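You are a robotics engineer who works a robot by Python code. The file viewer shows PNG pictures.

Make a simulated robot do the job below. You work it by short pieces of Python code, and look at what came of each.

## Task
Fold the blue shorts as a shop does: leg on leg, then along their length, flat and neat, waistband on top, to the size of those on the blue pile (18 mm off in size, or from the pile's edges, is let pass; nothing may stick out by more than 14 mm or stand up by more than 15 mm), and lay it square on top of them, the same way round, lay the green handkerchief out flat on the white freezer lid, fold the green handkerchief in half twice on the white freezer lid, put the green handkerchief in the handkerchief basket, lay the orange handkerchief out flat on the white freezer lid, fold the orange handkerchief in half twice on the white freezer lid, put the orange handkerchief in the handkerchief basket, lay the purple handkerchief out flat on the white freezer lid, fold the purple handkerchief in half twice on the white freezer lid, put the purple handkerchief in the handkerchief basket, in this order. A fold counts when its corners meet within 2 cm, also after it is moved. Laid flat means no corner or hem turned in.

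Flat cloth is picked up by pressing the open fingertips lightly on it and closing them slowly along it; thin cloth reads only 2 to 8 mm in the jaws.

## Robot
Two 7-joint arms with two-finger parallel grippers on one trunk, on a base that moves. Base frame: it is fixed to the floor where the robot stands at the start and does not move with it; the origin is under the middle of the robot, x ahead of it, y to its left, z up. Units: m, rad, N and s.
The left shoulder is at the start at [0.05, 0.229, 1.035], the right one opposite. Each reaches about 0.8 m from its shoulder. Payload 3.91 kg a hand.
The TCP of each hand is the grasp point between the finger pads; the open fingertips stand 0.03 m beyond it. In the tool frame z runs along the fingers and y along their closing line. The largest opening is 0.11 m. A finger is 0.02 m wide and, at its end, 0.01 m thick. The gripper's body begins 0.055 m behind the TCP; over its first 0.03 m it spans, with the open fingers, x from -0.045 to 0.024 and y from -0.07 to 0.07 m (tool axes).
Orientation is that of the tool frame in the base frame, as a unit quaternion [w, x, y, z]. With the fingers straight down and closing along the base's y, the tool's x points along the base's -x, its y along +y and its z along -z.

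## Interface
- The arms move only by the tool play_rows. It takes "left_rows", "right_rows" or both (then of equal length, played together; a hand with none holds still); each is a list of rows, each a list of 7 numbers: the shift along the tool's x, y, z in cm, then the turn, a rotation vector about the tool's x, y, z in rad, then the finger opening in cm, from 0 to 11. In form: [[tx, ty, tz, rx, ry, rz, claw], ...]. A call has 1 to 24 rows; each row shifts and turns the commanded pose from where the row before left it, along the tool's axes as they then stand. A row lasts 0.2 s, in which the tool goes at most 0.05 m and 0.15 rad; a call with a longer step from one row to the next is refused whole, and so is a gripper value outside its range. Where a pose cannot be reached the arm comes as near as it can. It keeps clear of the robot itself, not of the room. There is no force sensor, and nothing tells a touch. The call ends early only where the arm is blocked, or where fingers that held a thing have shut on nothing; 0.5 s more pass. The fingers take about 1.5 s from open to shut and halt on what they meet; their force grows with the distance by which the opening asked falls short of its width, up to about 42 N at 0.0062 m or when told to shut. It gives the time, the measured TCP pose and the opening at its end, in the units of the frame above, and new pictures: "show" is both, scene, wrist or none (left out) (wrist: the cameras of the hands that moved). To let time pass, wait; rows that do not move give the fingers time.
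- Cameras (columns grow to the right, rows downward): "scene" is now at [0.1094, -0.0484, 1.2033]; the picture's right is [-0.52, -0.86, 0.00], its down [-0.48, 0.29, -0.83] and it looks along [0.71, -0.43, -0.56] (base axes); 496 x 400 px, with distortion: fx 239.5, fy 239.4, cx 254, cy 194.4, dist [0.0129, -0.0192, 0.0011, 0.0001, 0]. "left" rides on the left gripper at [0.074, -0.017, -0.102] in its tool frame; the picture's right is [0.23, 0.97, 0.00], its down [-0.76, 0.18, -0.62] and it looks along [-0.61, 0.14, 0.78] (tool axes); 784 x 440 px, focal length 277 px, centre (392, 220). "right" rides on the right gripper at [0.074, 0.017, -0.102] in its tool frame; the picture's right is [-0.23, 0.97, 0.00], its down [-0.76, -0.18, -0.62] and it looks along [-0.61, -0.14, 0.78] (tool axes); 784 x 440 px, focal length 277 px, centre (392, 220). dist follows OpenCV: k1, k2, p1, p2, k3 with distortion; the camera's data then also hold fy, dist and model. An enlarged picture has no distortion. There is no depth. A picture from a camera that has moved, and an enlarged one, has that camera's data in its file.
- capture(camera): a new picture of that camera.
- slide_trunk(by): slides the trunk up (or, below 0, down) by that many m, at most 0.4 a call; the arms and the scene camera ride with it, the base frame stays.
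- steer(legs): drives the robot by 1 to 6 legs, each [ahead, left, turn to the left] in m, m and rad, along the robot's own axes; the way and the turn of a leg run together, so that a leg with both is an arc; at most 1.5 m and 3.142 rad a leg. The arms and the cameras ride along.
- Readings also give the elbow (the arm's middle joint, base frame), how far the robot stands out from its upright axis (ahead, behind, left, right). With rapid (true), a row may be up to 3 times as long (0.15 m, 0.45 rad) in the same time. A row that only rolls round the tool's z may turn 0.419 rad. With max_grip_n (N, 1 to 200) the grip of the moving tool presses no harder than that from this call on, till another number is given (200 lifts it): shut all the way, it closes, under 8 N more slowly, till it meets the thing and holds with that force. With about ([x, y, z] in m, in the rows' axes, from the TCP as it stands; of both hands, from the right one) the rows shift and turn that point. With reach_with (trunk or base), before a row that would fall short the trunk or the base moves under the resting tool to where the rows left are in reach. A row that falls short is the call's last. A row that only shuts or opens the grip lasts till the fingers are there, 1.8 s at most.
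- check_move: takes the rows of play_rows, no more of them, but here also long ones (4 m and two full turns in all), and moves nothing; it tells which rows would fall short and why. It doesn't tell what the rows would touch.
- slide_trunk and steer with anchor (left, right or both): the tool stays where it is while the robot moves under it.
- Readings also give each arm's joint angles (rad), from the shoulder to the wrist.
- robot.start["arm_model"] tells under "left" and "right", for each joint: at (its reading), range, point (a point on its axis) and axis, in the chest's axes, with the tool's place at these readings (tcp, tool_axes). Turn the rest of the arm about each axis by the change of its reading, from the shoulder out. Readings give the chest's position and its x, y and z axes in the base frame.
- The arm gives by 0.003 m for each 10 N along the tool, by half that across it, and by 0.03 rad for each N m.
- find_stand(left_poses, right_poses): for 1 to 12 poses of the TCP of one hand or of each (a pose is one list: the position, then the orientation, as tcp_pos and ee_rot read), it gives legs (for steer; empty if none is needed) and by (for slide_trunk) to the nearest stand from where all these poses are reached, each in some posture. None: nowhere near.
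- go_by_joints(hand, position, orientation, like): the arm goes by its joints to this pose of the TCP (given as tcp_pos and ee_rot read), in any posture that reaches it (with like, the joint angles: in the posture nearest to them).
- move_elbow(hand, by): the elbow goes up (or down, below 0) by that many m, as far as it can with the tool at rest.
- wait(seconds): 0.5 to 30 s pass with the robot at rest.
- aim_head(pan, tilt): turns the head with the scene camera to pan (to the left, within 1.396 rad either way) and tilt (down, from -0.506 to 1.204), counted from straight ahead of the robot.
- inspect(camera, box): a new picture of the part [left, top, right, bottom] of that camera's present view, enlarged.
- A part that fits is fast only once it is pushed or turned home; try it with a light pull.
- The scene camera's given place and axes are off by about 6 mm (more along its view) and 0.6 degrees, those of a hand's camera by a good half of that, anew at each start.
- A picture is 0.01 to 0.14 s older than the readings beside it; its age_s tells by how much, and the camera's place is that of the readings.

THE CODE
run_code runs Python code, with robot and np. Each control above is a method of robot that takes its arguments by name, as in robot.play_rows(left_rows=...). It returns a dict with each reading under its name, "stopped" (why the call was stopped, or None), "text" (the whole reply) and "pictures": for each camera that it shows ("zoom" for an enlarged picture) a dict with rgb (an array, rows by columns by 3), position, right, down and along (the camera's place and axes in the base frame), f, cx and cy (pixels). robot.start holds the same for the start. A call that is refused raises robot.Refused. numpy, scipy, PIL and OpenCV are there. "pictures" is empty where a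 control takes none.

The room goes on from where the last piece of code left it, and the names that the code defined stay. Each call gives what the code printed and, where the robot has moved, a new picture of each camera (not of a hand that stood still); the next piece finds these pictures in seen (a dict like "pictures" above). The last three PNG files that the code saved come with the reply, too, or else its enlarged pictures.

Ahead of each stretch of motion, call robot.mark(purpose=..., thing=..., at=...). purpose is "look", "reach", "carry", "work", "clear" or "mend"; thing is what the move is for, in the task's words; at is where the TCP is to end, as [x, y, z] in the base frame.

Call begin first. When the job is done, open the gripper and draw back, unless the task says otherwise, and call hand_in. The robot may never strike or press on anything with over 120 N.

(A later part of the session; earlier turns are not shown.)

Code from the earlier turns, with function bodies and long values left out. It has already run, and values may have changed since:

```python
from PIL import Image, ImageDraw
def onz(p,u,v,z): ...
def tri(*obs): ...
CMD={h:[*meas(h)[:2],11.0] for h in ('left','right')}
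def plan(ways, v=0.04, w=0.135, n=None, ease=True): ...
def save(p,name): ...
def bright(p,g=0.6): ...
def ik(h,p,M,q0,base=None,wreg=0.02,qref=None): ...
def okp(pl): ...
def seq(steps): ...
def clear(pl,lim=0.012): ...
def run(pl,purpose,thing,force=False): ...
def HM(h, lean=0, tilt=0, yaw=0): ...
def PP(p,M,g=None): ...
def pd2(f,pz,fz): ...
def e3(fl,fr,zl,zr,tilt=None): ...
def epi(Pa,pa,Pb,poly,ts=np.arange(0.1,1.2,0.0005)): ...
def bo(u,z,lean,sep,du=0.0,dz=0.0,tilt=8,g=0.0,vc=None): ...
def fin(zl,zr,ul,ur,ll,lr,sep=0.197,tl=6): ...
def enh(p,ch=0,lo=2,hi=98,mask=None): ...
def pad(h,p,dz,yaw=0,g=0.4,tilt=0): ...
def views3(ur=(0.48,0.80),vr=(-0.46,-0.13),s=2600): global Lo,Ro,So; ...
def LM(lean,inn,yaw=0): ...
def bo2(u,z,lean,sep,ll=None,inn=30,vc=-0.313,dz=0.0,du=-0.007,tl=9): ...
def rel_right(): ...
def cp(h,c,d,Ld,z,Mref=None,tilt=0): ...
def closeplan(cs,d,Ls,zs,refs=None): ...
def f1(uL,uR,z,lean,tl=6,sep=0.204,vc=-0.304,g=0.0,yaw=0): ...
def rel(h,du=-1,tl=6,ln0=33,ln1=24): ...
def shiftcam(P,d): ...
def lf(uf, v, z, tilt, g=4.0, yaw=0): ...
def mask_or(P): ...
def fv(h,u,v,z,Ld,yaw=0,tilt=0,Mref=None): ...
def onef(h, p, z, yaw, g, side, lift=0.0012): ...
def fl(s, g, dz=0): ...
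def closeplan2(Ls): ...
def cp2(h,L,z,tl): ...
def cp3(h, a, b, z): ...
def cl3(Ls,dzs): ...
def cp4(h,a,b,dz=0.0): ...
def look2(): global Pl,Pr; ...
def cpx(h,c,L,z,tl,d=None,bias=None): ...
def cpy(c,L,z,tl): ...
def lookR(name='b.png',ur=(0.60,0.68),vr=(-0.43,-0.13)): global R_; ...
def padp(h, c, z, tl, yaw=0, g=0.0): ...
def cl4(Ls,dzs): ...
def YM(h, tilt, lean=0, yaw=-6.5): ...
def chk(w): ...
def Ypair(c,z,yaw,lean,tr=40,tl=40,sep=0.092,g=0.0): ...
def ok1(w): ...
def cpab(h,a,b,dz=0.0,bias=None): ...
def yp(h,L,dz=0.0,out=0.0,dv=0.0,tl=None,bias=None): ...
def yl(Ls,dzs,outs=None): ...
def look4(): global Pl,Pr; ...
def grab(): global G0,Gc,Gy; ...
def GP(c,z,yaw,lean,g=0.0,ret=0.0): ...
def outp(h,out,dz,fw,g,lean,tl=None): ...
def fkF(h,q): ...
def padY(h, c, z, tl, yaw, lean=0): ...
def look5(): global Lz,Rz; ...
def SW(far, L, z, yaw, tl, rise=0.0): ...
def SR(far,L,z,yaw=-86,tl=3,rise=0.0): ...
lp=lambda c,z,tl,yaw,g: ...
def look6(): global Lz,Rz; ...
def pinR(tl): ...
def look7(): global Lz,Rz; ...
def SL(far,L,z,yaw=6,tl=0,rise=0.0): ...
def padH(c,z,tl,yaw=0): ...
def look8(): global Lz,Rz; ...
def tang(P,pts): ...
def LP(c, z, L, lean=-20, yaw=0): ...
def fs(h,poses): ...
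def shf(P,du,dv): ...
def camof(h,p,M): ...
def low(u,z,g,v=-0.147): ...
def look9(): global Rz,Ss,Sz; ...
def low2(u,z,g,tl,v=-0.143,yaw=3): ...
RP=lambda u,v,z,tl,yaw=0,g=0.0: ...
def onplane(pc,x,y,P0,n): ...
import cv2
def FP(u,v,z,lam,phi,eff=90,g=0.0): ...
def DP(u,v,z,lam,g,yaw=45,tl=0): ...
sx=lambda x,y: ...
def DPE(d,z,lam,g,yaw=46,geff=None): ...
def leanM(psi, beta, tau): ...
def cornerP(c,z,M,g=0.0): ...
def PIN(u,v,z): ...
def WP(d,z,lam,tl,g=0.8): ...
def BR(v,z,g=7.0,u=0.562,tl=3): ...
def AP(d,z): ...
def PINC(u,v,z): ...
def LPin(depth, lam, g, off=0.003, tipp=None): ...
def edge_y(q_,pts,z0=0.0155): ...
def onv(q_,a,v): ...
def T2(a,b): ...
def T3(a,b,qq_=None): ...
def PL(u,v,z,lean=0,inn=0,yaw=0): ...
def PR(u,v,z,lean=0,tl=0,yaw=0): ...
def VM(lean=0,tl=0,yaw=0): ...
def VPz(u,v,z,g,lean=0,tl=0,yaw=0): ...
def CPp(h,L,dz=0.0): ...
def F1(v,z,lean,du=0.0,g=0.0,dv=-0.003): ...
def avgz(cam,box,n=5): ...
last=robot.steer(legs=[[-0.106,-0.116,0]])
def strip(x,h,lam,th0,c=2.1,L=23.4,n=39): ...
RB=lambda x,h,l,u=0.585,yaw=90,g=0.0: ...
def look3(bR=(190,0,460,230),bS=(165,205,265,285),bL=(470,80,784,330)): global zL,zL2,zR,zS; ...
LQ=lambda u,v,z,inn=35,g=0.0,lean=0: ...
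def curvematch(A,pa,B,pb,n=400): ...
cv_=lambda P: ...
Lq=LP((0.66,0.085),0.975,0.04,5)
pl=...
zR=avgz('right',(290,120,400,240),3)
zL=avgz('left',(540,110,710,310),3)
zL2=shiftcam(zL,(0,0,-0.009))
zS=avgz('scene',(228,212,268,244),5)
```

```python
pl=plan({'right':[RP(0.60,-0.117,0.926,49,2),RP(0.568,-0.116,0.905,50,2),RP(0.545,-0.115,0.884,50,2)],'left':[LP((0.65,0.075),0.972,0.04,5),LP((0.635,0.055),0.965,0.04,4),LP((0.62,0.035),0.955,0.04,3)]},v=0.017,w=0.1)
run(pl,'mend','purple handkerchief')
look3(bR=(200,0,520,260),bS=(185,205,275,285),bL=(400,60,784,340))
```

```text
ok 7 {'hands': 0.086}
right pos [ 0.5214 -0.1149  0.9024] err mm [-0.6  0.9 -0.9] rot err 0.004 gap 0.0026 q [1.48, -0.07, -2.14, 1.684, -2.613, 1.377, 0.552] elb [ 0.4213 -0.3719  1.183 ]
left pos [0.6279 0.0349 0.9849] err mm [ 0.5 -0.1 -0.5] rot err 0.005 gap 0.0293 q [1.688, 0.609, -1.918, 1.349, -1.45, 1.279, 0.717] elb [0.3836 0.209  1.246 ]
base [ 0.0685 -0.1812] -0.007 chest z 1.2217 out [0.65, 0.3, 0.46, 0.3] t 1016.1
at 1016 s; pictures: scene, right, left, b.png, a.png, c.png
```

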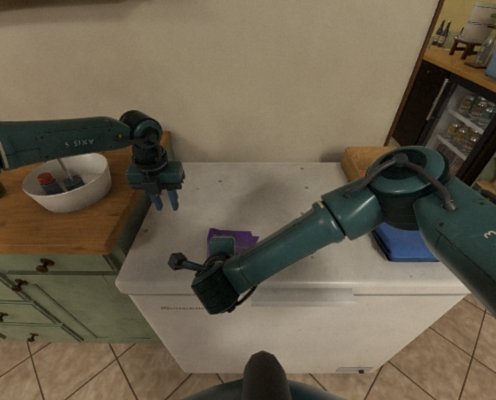

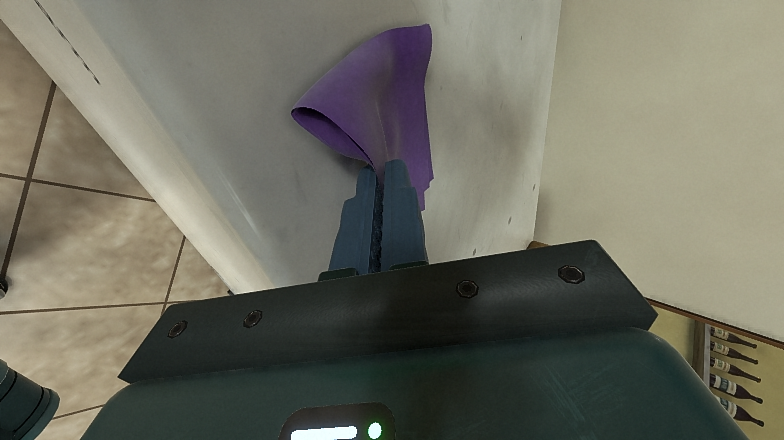

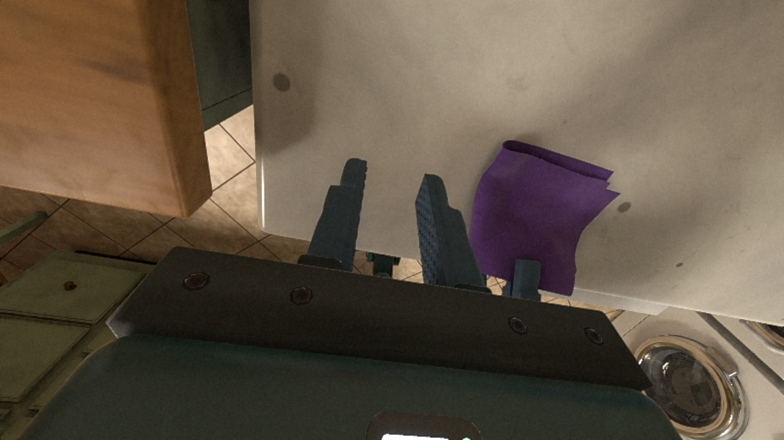

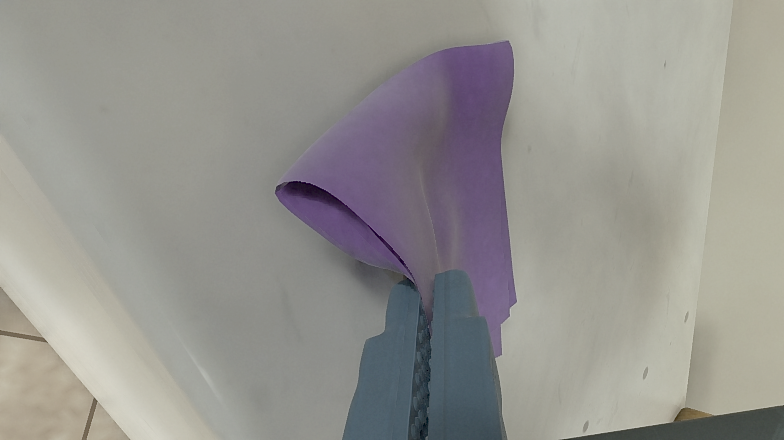

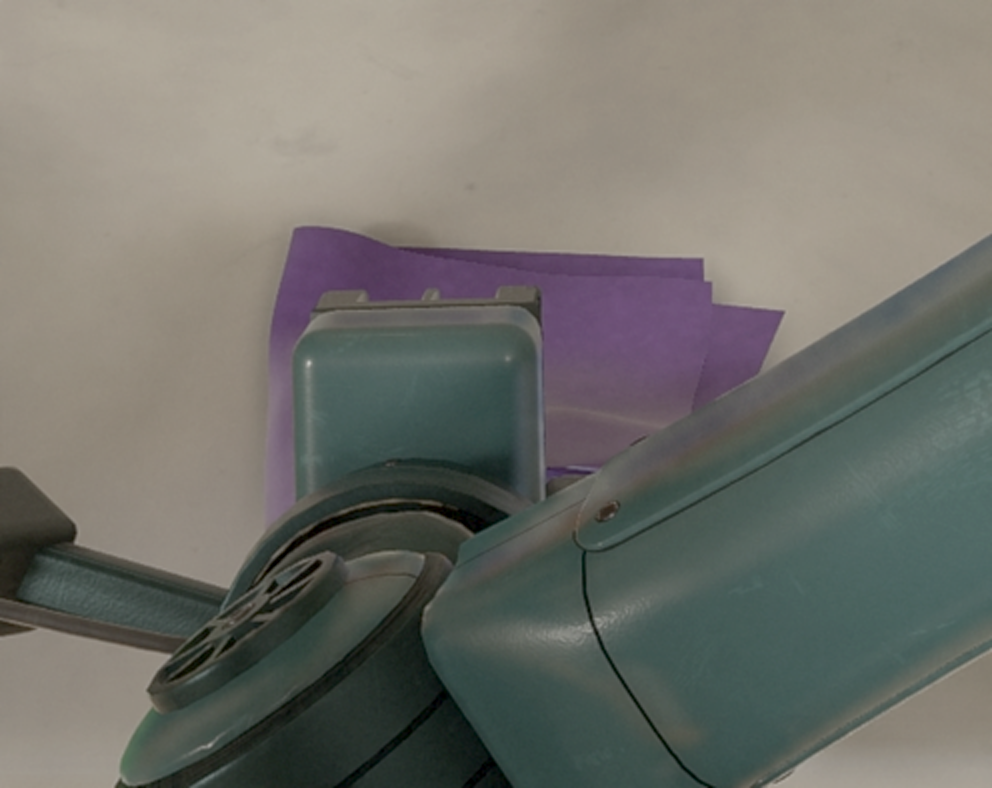

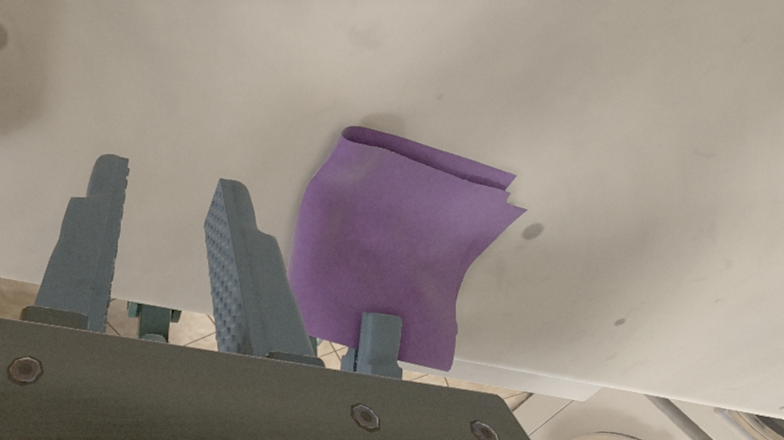

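```python
for n,a,b in [('c1',(703,259),(517,176)),('c4',(711,282),(510,192)),('c3',(785,310),(527,210)),('crease end',(294,230),(342,135))]:
    print(n,tri((zS,a[0]/2,a[1]/2),(zL2,*b)),onz(zL2,*b,0.85))
print('near crease',tri((zR,275,190),(zL2,300,330)))
```

```text
c1 (array([ 0.6341, -0.1756,  0.8456]), [0.0014, 0.0014]) [ 0.6359 -0.173   0.85  ]
c4 (array([ 0.6244, -0.1778,  0.8467]), [0.0012, 0.0012]) [ 0.6259 -0.176   0.85  ]
c3 (array([ 0.6152, -0.1988,  0.845 ]), [0.001, 0.001]) [ 0.6174 -0.1945  0.85  ]
crease end (array([ 0.637 , -0.0578,  0.8557]), [0.0016, 0.0016]) [ 0.6361 -0.0621  0.85  ]
near crease (array([ 0.5148, -0.0735,  0.8767]), [0.0072, 0.0072])
at 1016 s; pictures: none, as the robot has not moved
```

```python
for ln in (-40,-32,-25):
    pl=plan({'left':[LQ(0.622,-0.02,0.925,3,1.2,ln*0.55),LQ(0.612,-0.074,0.888,3,0.0,ln)]},v=0.025,w=0.11);print(ln,okp(pl),clear(pl))
```

```text
-40 left hand would fall short: row 5, 6, 7 (row 5: the arm is stretched; short by 0.009 m and 0.052 rad; no clear posture reaches the last pose from here {'hands': 0.082}
-32 left hand would fall short: row 5, 6 (row 5: the arm is stretched; short by 0.009 m and 0.035 rad; no clear posture reaches the last pose from here; i {'hands': 0.078}
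-25 ok {'hands': 0.068}
at 1016 s; pictures: scene
```

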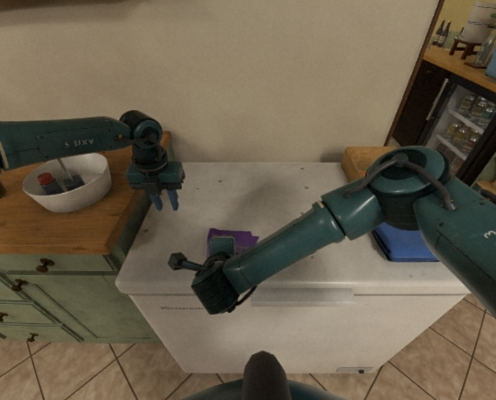

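```python
pl=plan({'left':[LQ(0.618,-0.025,0.92,3,1.2,-10),LQ(0.604,-0.081,0.888,2,0.0,-20)]},v=0.022,w=0.1)
run(pl,'mend','purple handkerchief')
look3(bR=(300,0,520,240),bS=(195,210,275,270),bL=(280,20,600,220))
```

```text
ok 7 {'hands': 0.052}
left pos [ 0.6147 -0.0793  0.9162] err mm [0.5 0.6 0. ] rot err 0.005 gap 0.0 q [1.443, 0.12, -1.855, 0.686, -1.204, 1.562, 0.538] elb [0.4251 0.066  1.1771]
base [ 0.0684 -0.1811] -0.007 chest z 1.2217 out [0.68, 0.3, 0.32, 0.3] t 1018.5
at 1019 s; pictures: scene, left, b.png, a.png, c.png
```

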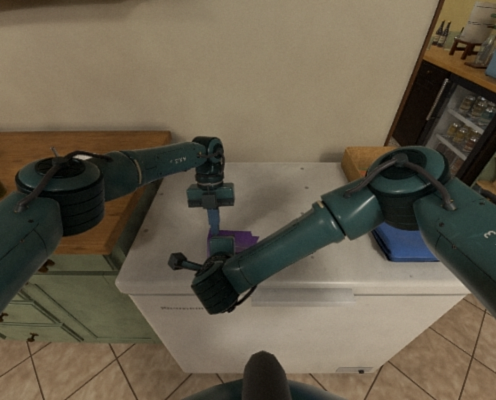

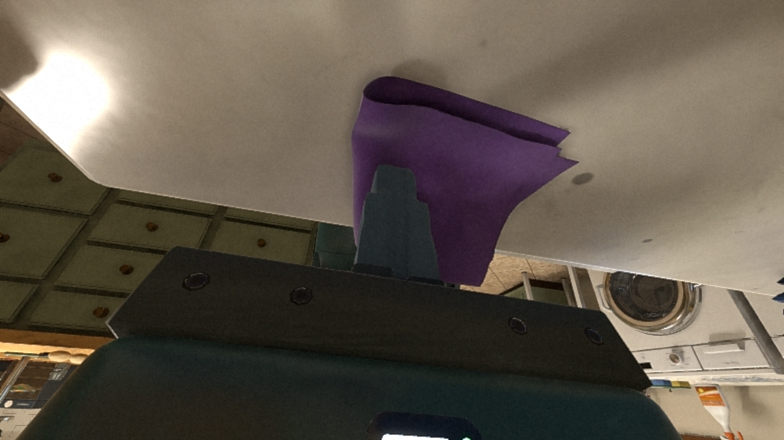

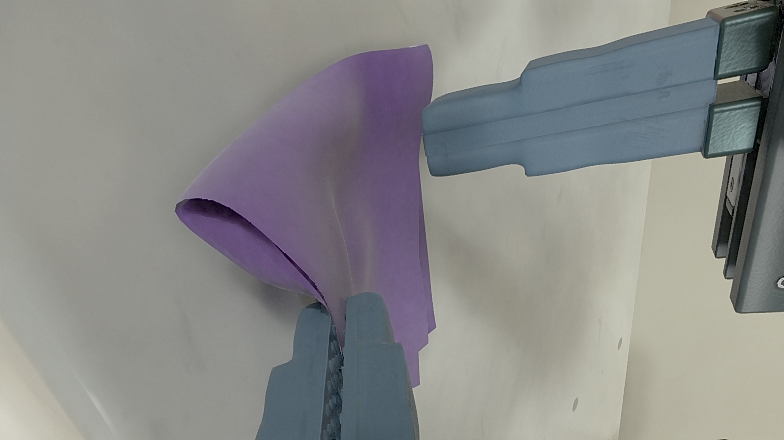

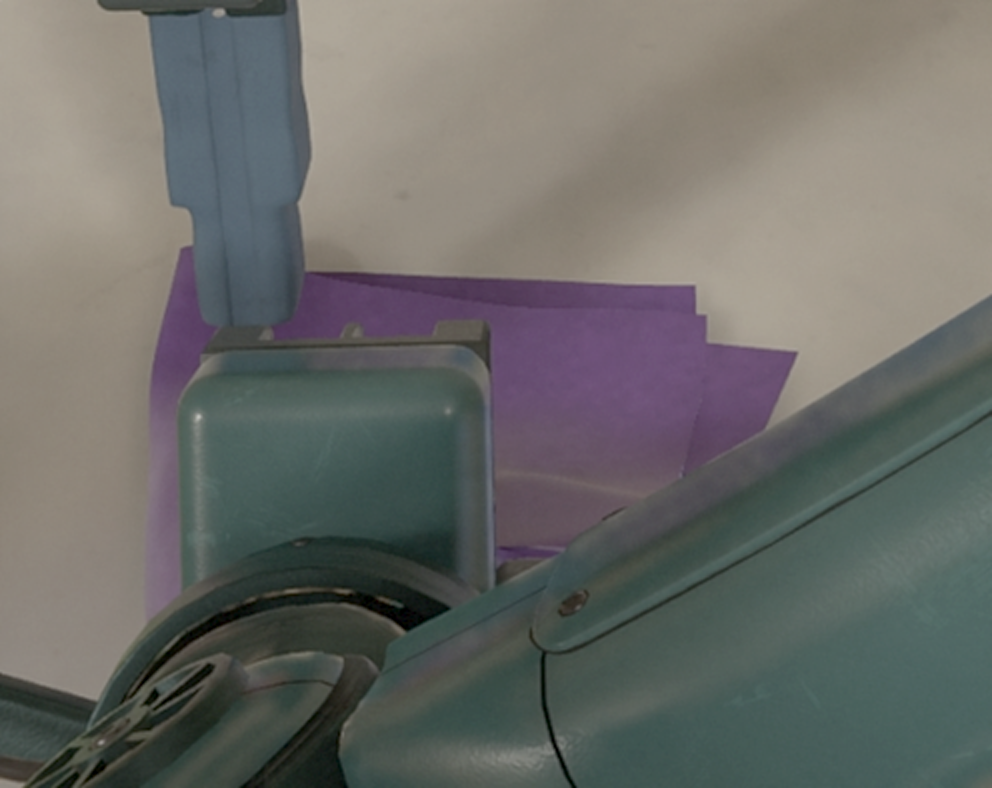

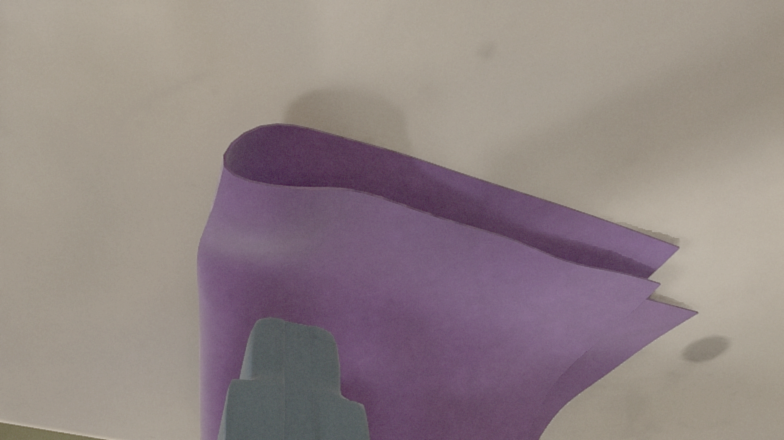

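```python
LI=lambda u,v,z,ln=-10:LQ(u-0.009*np.cos(np.radians(ln)),v,z+0.009*abs(np.sin(np.radians(ln))),0,0.0,ln)
pl=plan({'left':[LI(0.602,-0.084,0.872,-14),LI(0.600,-0.083,0.8590,-10),LI(0.600,-0.076,0.8588,-10)]},v=0.007,w=0.07)
run(pl,'mend','purple handkerchief')
look3(bR=(300,0,520,240),bS=(195,210,275,270),bL=(280,20,640,260))
```

```text
ok 6 {'hands': 0.03}
left pos [ 0.597  -0.0754  0.8897] err mm [ 0.7  0.6 -0.2] rot err 0.002 gap 0.0 q [1.47, 0.267, -1.918, 1.061, -1.346, 1.323, 0.759] elb [0.42   0.1106 1.1841]
base [ 0.0684 -0.1811] -0.007 chest z 1.2217 out [0.65, 0.3, 0.37, 0.3] t 1020.3
at 1020 s; pictures: scene, left, b.png, a.png, c.png
```

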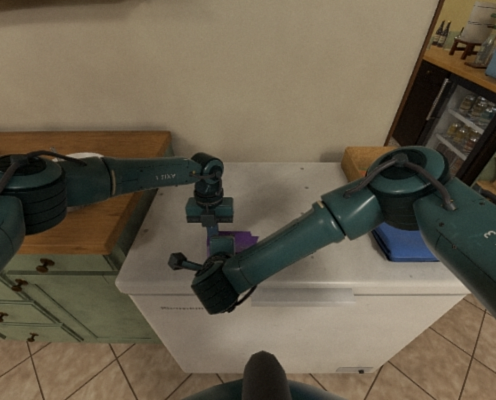

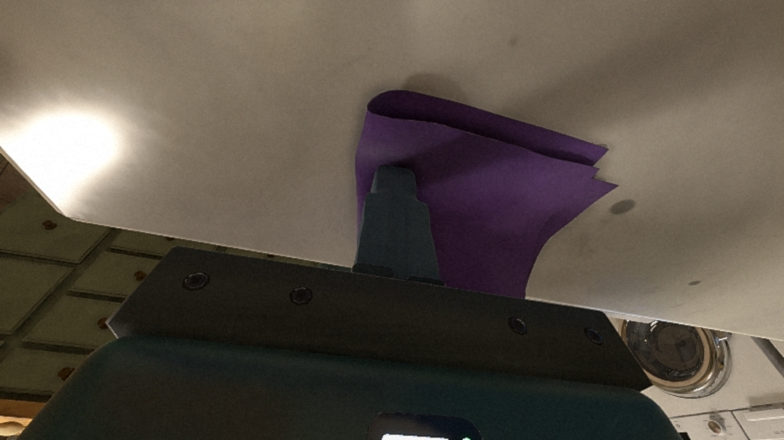

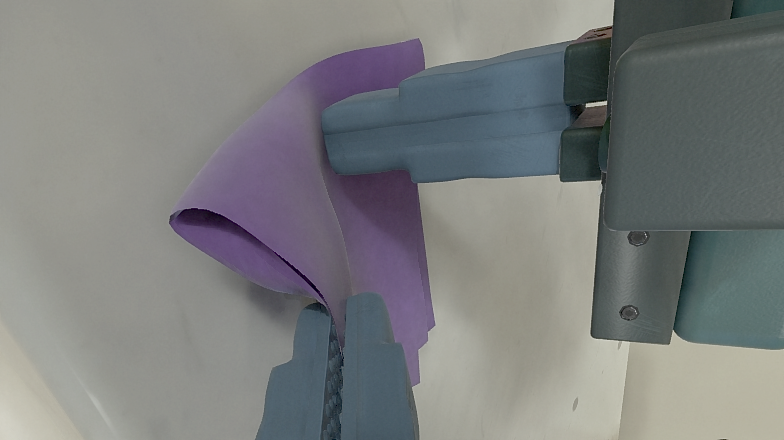

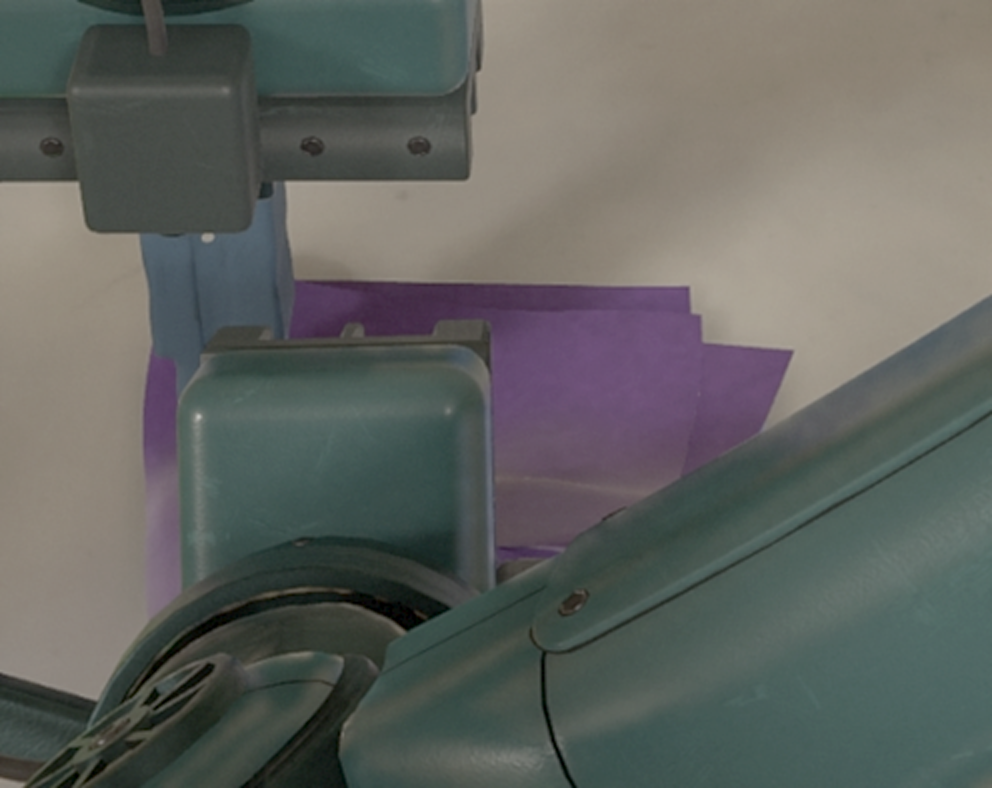

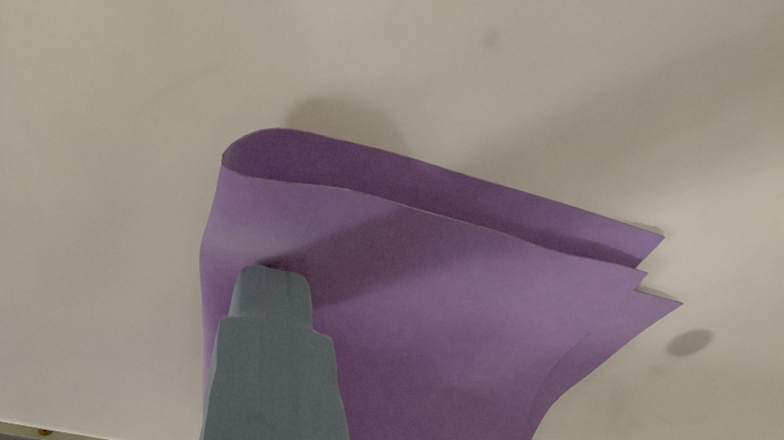

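```python
Lh=LP((0.61,0.03),0.955,0.03,3)
pl=plan({'left':[LI(0.602,-0.074,0.878,-10),LQ(0.61,-0.03,0.925,2,0.8,-3),Lh],'right':[RP(0.544,-0.115,0.881,48,2),RP(0.542,-0.113,0.872,42,2),RP(0.540,-0.111,0.864,34,2)]},v=0.02,w=0.07)
run(pl,'mend','purple handkerchief')
look3(bR=(230,0,520,260),bS=(185,205,275,285),bL=(400,100,720,340))
```

```text
ok 8 {'hands': 0.022}
left pos [0.6172 0.0308 0.9851] err mm [-0.2  0.8 -0.3] rot err 0.005 gap 0.02 q [1.702, 0.625, -1.932, 1.403, -1.447, 1.271, 0.752] elb [0.3798 0.2133 1.2491]
right pos [ 0.5229 -0.1102  0.8885] err mm [-0.4  1.4 -0.4] rot err 0.004 gap 0.0026 q [1.471, -0.033, -2.042, 1.587, -2.328, 1.222, 0.323] elb [ 0.4227 -0.382   1.1821]
base [ 0.0684 -0.1811] -0.007 chest z 1.2217 out [0.64, 0.3, 0.47, 0.3] t 1023.1
at 1023 s; pictures: scene, right, left, b.png, a.png, c.png
```

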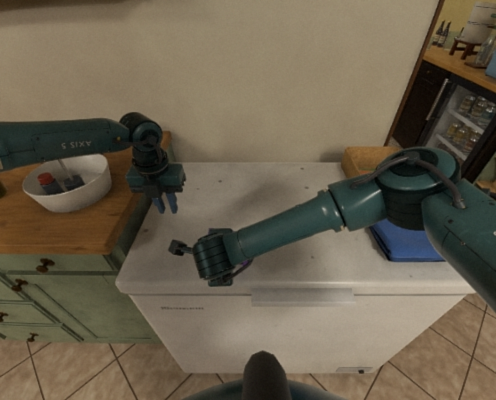

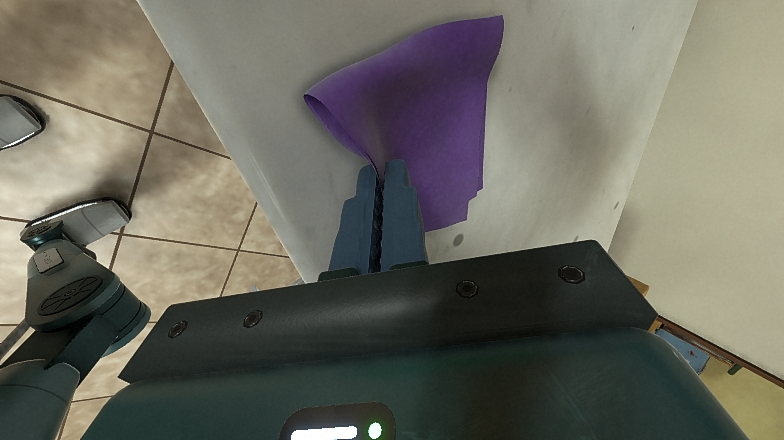

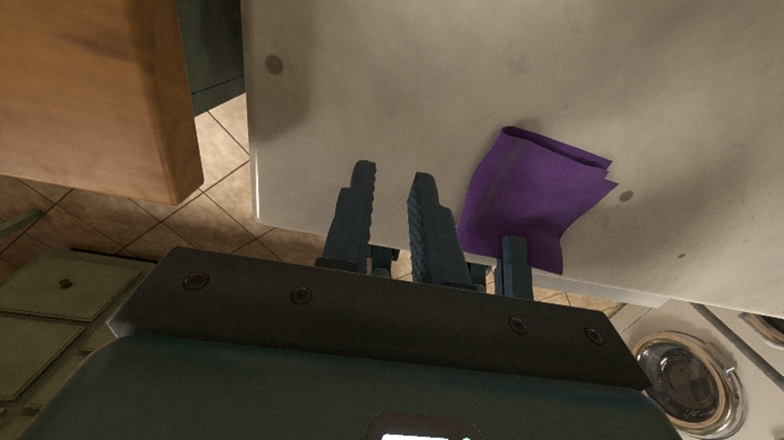

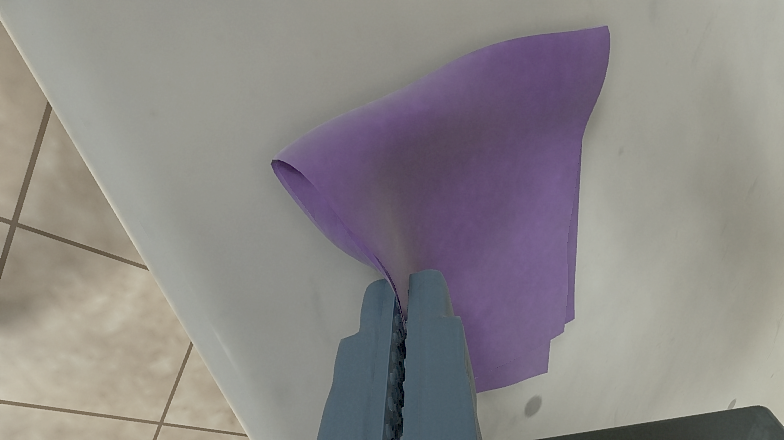

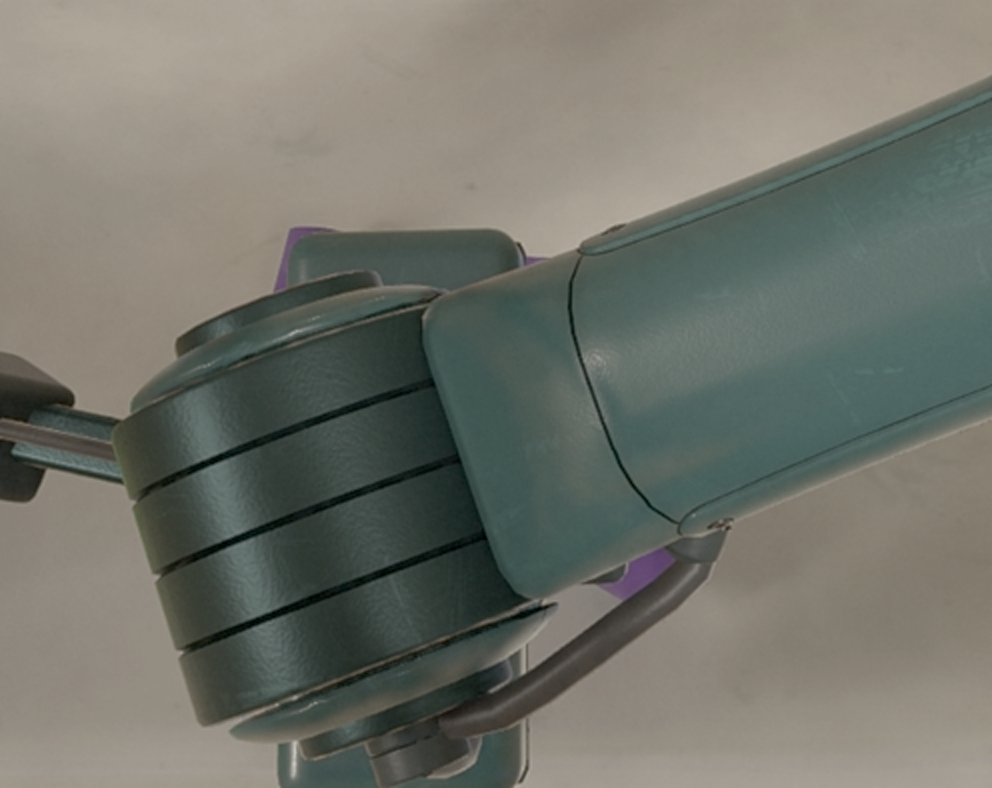

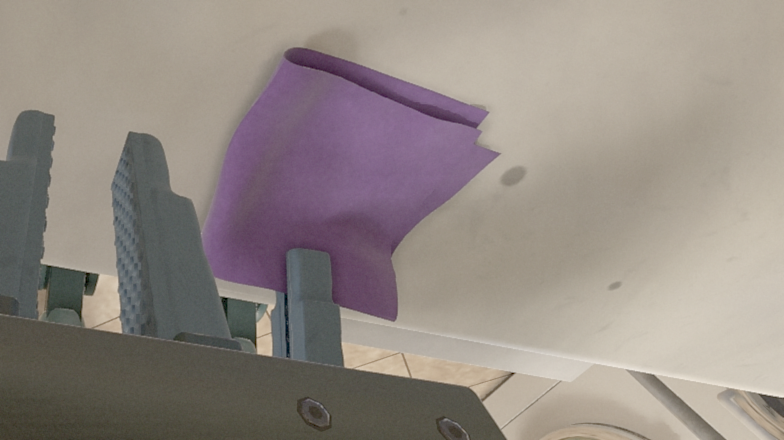

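```python
p0,M0,_=CMD['right'];yv=M0[:,1]*np.sign(M0[2,1])
w1=(p0+yv*0.002,M0,1.0);w2=(p0+yv*0.006+np.array([-0.002,0,0]),M0,2.2)
pl=seq([({'right':[w1,w2]},dict(n=3)),({'right':[(w2[0]+np.array([-0.016,0,0.004]),M0,2.3),RP(0.512,-0.122,0.898,35,8,2.4),RP(0.525,-0.18,0.925,37,42,2.4),RP(0.555,-0.218,0.915,42,80,2.4),RP(0.57,-0.228,0.90,44,90,2.4)]},dict(v=0.02,w=0.12))])
run(pl,'mend','purple handkerchief')
look3(bR=(280,0,560,240),bS=(195,215,270,280),bL=(420,100,680,300))
```

```text
ok 18 {'hands': 0.066}
right pos [ 0.5699 -0.2474  0.9208] err mm [-0.1  1.4 -0.8] rot err 0.004 gap 0.0244 q [1.211, 0.642, -1.555, 1.443, -1.152, 0.846, -2.649] elb [ 0.3584 -0.5802  1.1311]
base [ 0.0684 -0.1811] -0.007 chest z 1.2222 out [0.64, 0.3, 0.47, 0.46] t 1028.1
at 1028 s; pictures: scene, right, b.png, a.png, c.png
```

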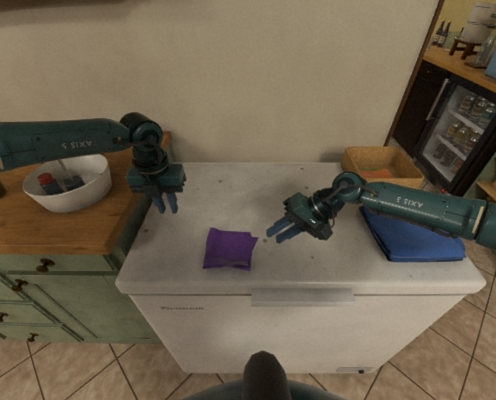

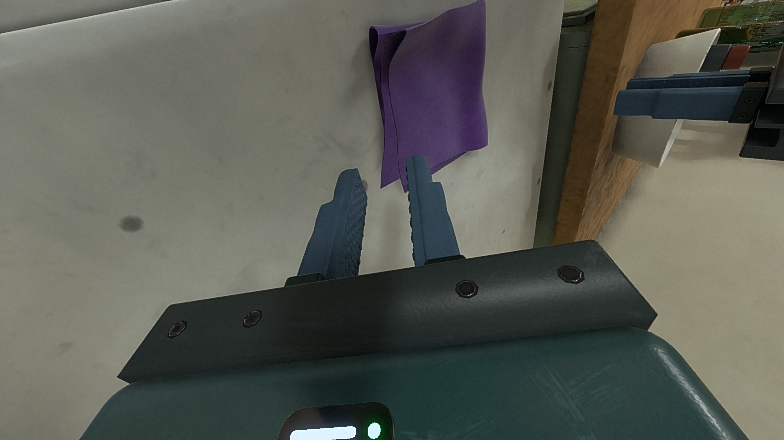

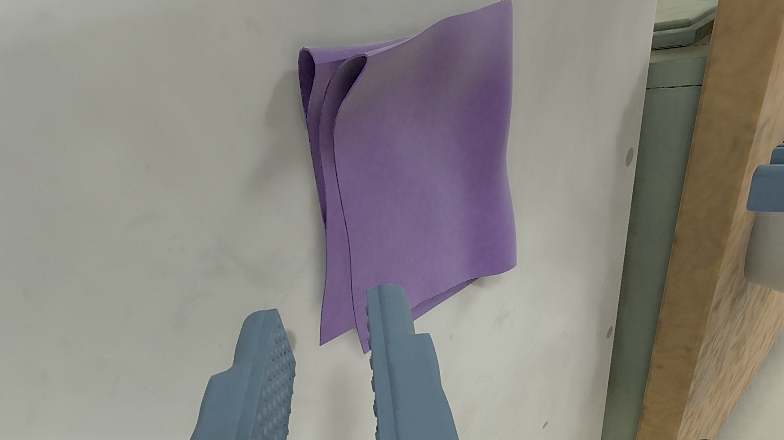

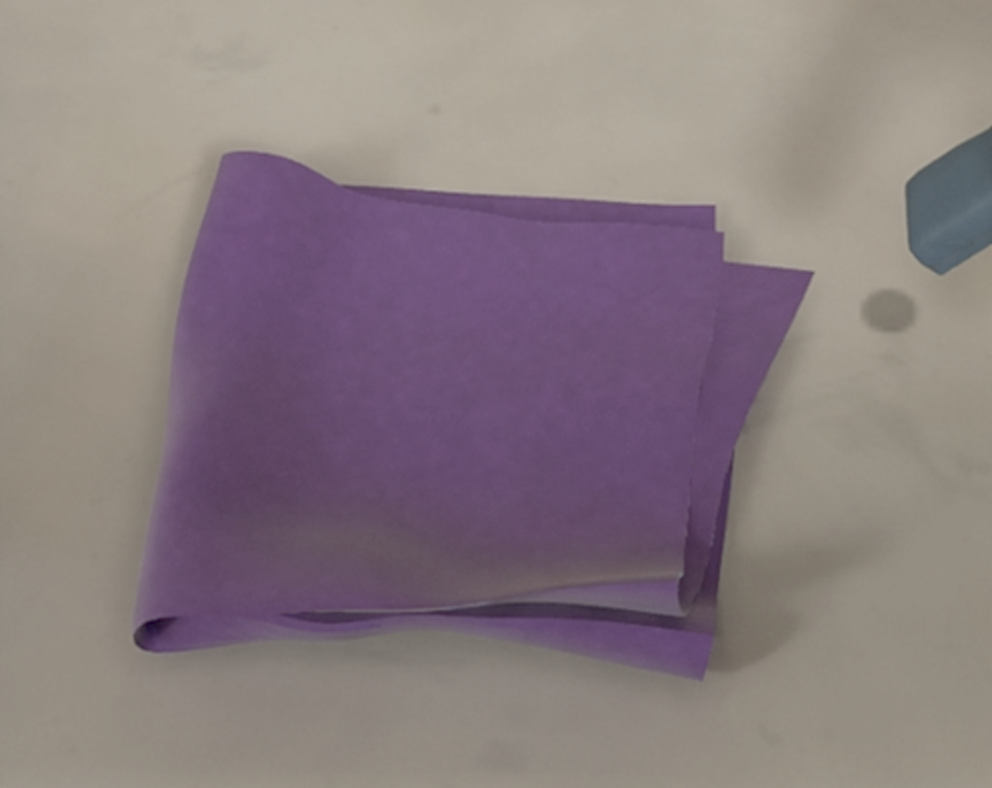

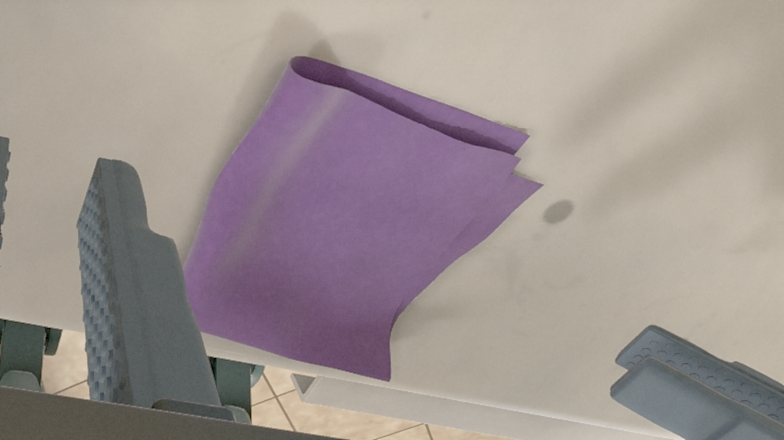

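```python
zRd=avgz('right',(360,15,425,115),4);Image.fromarray(cv2.resize(bright(zRd,0.45)['rgb'],None,fx=2,fy=2,interpolation=cv2.INTER_CUBIC)[:,400:1200]).save('b.png')
zS2=avgz('scene',[228,235,262,275],8);Image.fromarray(cv2.resize(bright(zS2,0.5)['rgb'],None,fx=2,fy=2,interpolation=cv2.INTER_CUBIC)).save('a.png')
zLd=avgz('left',(520,170,630,290),4);Image.fromarray(cv2.resize(bright(zLd,0.45)['rgb'],None,fx=2,fy=2,interpolation=cv2.INTER_CUBIC)[:,400:1200]).save('c.png');zLd=shiftcam(zLd,(0,0,-0.009))
for n,a,b,c in [('c1',(364,353),(715,206),(530,136)),('c3',(320,345),(814,271),(543,184)),('near top',(366,55),(683,574),(390,381)),('near tail',(305,47),(712,636),None),('near tail low',(300,60),(703,680),None),('near crease',(511,0),(134,632),None),('far crease',(516,266),(222,156),(289,68))]:
    print(n,tri((zR,*a),(zS,b[0]/2,b[1]/2)),None if c is None else tri((zR,*a),(zL2,*c)))
```

```text
c1 (array([ 0.63  , -0.1733,  0.8463]), [0.0002, 0.0002]) (array([ 0.6315, -0.1738,  0.8464]), [0.0014, 0.0014])
c3 (array([ 0.6111, -0.1962,  0.846 ]), [0.0004, 0.0004]) (array([ 0.6131, -0.196 ,  0.8454]), [0.0011, 0.0011])
near top (array([ 0.5123, -0.1675,  0.875 ]), [0.0005, 0.0005]) (array([ 0.513 , -0.1674,  0.875 ]), [0.0003, 0.0003])
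near tail (array([ 0.5078, -0.174 ,  0.857 ]), [0.0013, 0.0013]) None
near tail low (array([ 0.5088, -0.1703,  0.8448]), [0.0022, 0.0022]) None
near crease (array([ 0.5139, -0.0553,  0.8552]), [0.0018, 0.0018]) None
far crease (array([ 0.6382, -0.0575,  0.8567]), [0.0009, 0.0009]) (array([ 0.6387, -0.0584,  0.8576]), [0.0004, 0.0004])
at 1028 s; pictures: b.png, a.png, c.png
```

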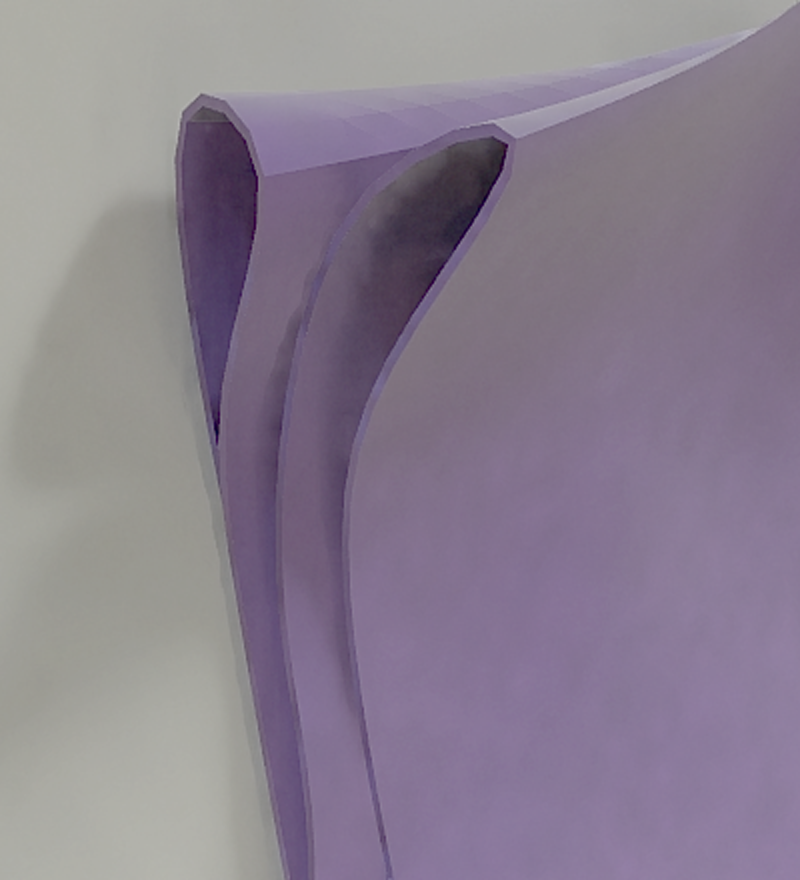

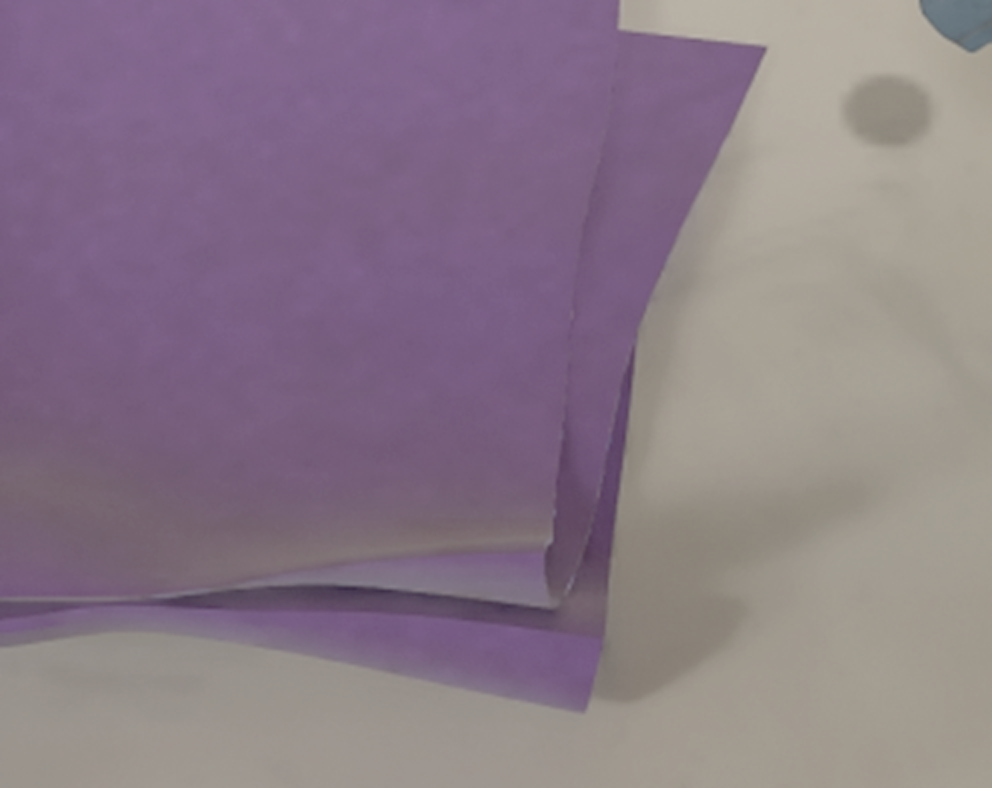

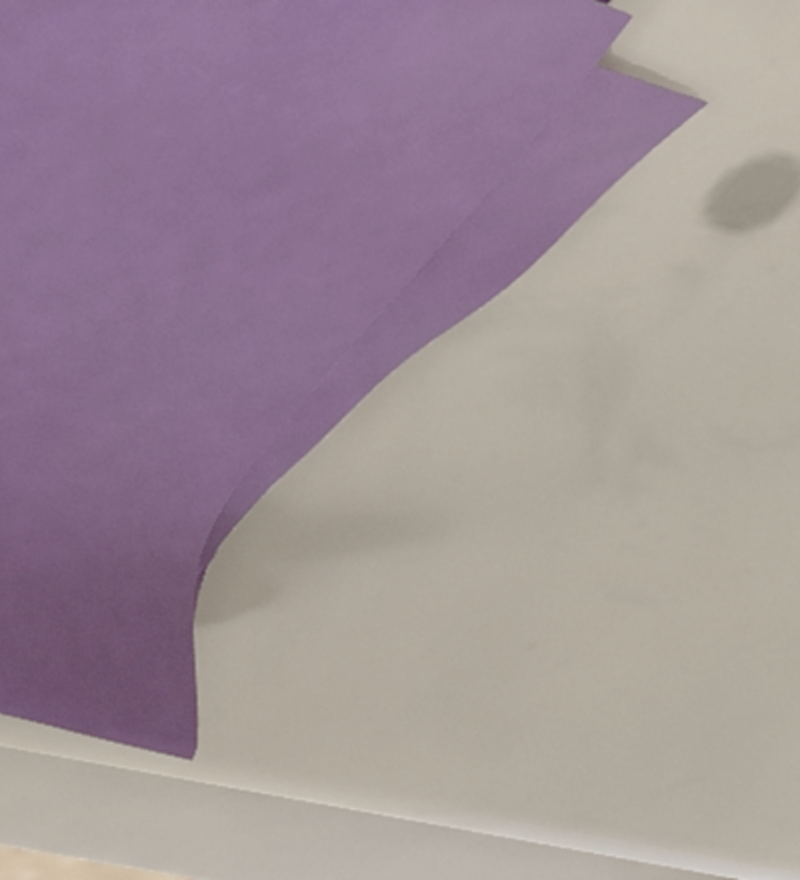

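```python
def LL(u,z,g,lean=35,v=-0.153,tilt=-15,side='right',yaw=0):
    M=HM(side,lean,tilt,yaw);y=M[:,1]*np.sign(M[0,1]);return PP(np.array([u,v,z+0.009])+y*g/200,M,g)
R0=tuple(CMD['right'])
for side,tl in (('right',-15),('left',20)):
    Lw=[LL(0.545,0.94,2.5,12,-0.03,tl/2,side,-45 if side=='right' else 45),LL(0.495,0.90,3.4,30,-0.125,tl,side,0),LL(0.495,0.868,3.5,35,-0.153,tl,side),LL(0.515,0.865,3.4,35,-0.153,tl,side)]
    pl=plan({'left':Lw},v=0.03,w=0.12);print(side,okp(pl),clear(pl),len(pl['left']))
    q=np.array(last['left_joint angles'])
    for p_ in Lw:
        q,e1,e2,el=ik('left',p_[0],p_[1],q);print(np.round(q,2),round(e1,4),round(e2,3),np.round(el,2))
    print(clear({'left':[LL(0.525,0.90,0,35,-0.145,tl,side)],'right':[RP(0.568,-0.155,0.872,46,92,2.2)]}))
```

```text
right ok {'hands': 0.066} 16
[ 1.7   0.73 -1.92  1.72 -1.41  1.07  1.7 ] 0.0 0.0 [0.36 0.24 1.25]
[ 1.05  0.67 -1.43  2.13 -2.49  1.27  2.98] 0.0 0.0 [0.34 0.23 1.1 ]
[ 0.88  0.57 -1.4   2.07 -2.75  1.29  2.98] 0.0 0.0 [0.33 0.2  1.05]
[ 0.9   0.56 -1.39  2.   -2.72  1.25  2.95] 0.0 0.0 [0.33 0.2  1.05]
{'hands': 0.033}
left ok {'hands': 0.069} 17
[ 1.77  0.68 -2.01  1.89 -1.8   1.16  0.48] 0.0 0.0 [0.37 0.23 1.26]
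[ 1.62  0.65 -2.08  2.13 -2.47  0.85  0.24] 0.0 0.0 [0.38 0.22 1.22]
[ 1.47  0.55 -2.06  2.08 -2.71  0.94  0.36] 0.0 0.0 [0.39 0.19 1.19]
[ 1.48  0.53 -2.06  2.01 -2.67  0.88  0.33] 0.0 0.0 [0.39 0.19 1.19]
{'hands': 0.036}
at 1028 s; pictures: scene
```

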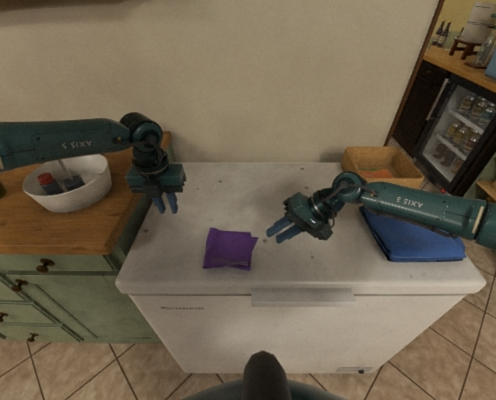

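```python
LL2=lambda u,z,g,lean=35,v=-0.153,tilt=15,yaw=0:LL(u,z,g,lean,v,tilt,'left',yaw)
pl=plan({'left':[LL2(0.545,0.935,2.6,12,-0.04,8,45),LL2(0.497,0.895,3.4,30,-0.13,14,6),LL2(0.497,0.868,3.5,35)]},v=0.03,w=0.12)
run(pl,'mend','purple handkerchief')
look3(bR=(330,0,520,200),bS=(195,215,270,280),bL=(280,60,540,280))
```

```text
ok 15 {'hands': 0.071}
left pos [ 0.4945 -0.1456  0.9102] err mm [-0.3 -0.4 -0.6] rot err 0.005 gap 0.0336 q [1.588, 0.429, -2.171, 2.063, -2.641, 0.986, 0.483] elb [0.4076 0.1614 1.216 ]
base [ 0.0684 -0.1811] -0.007 chest z 1.2221 out [0.56, 0.3, 0.41, 0.46] t 1031.6
at 1032 s; pictures: scene, left, b.png, a.png, c.png
```

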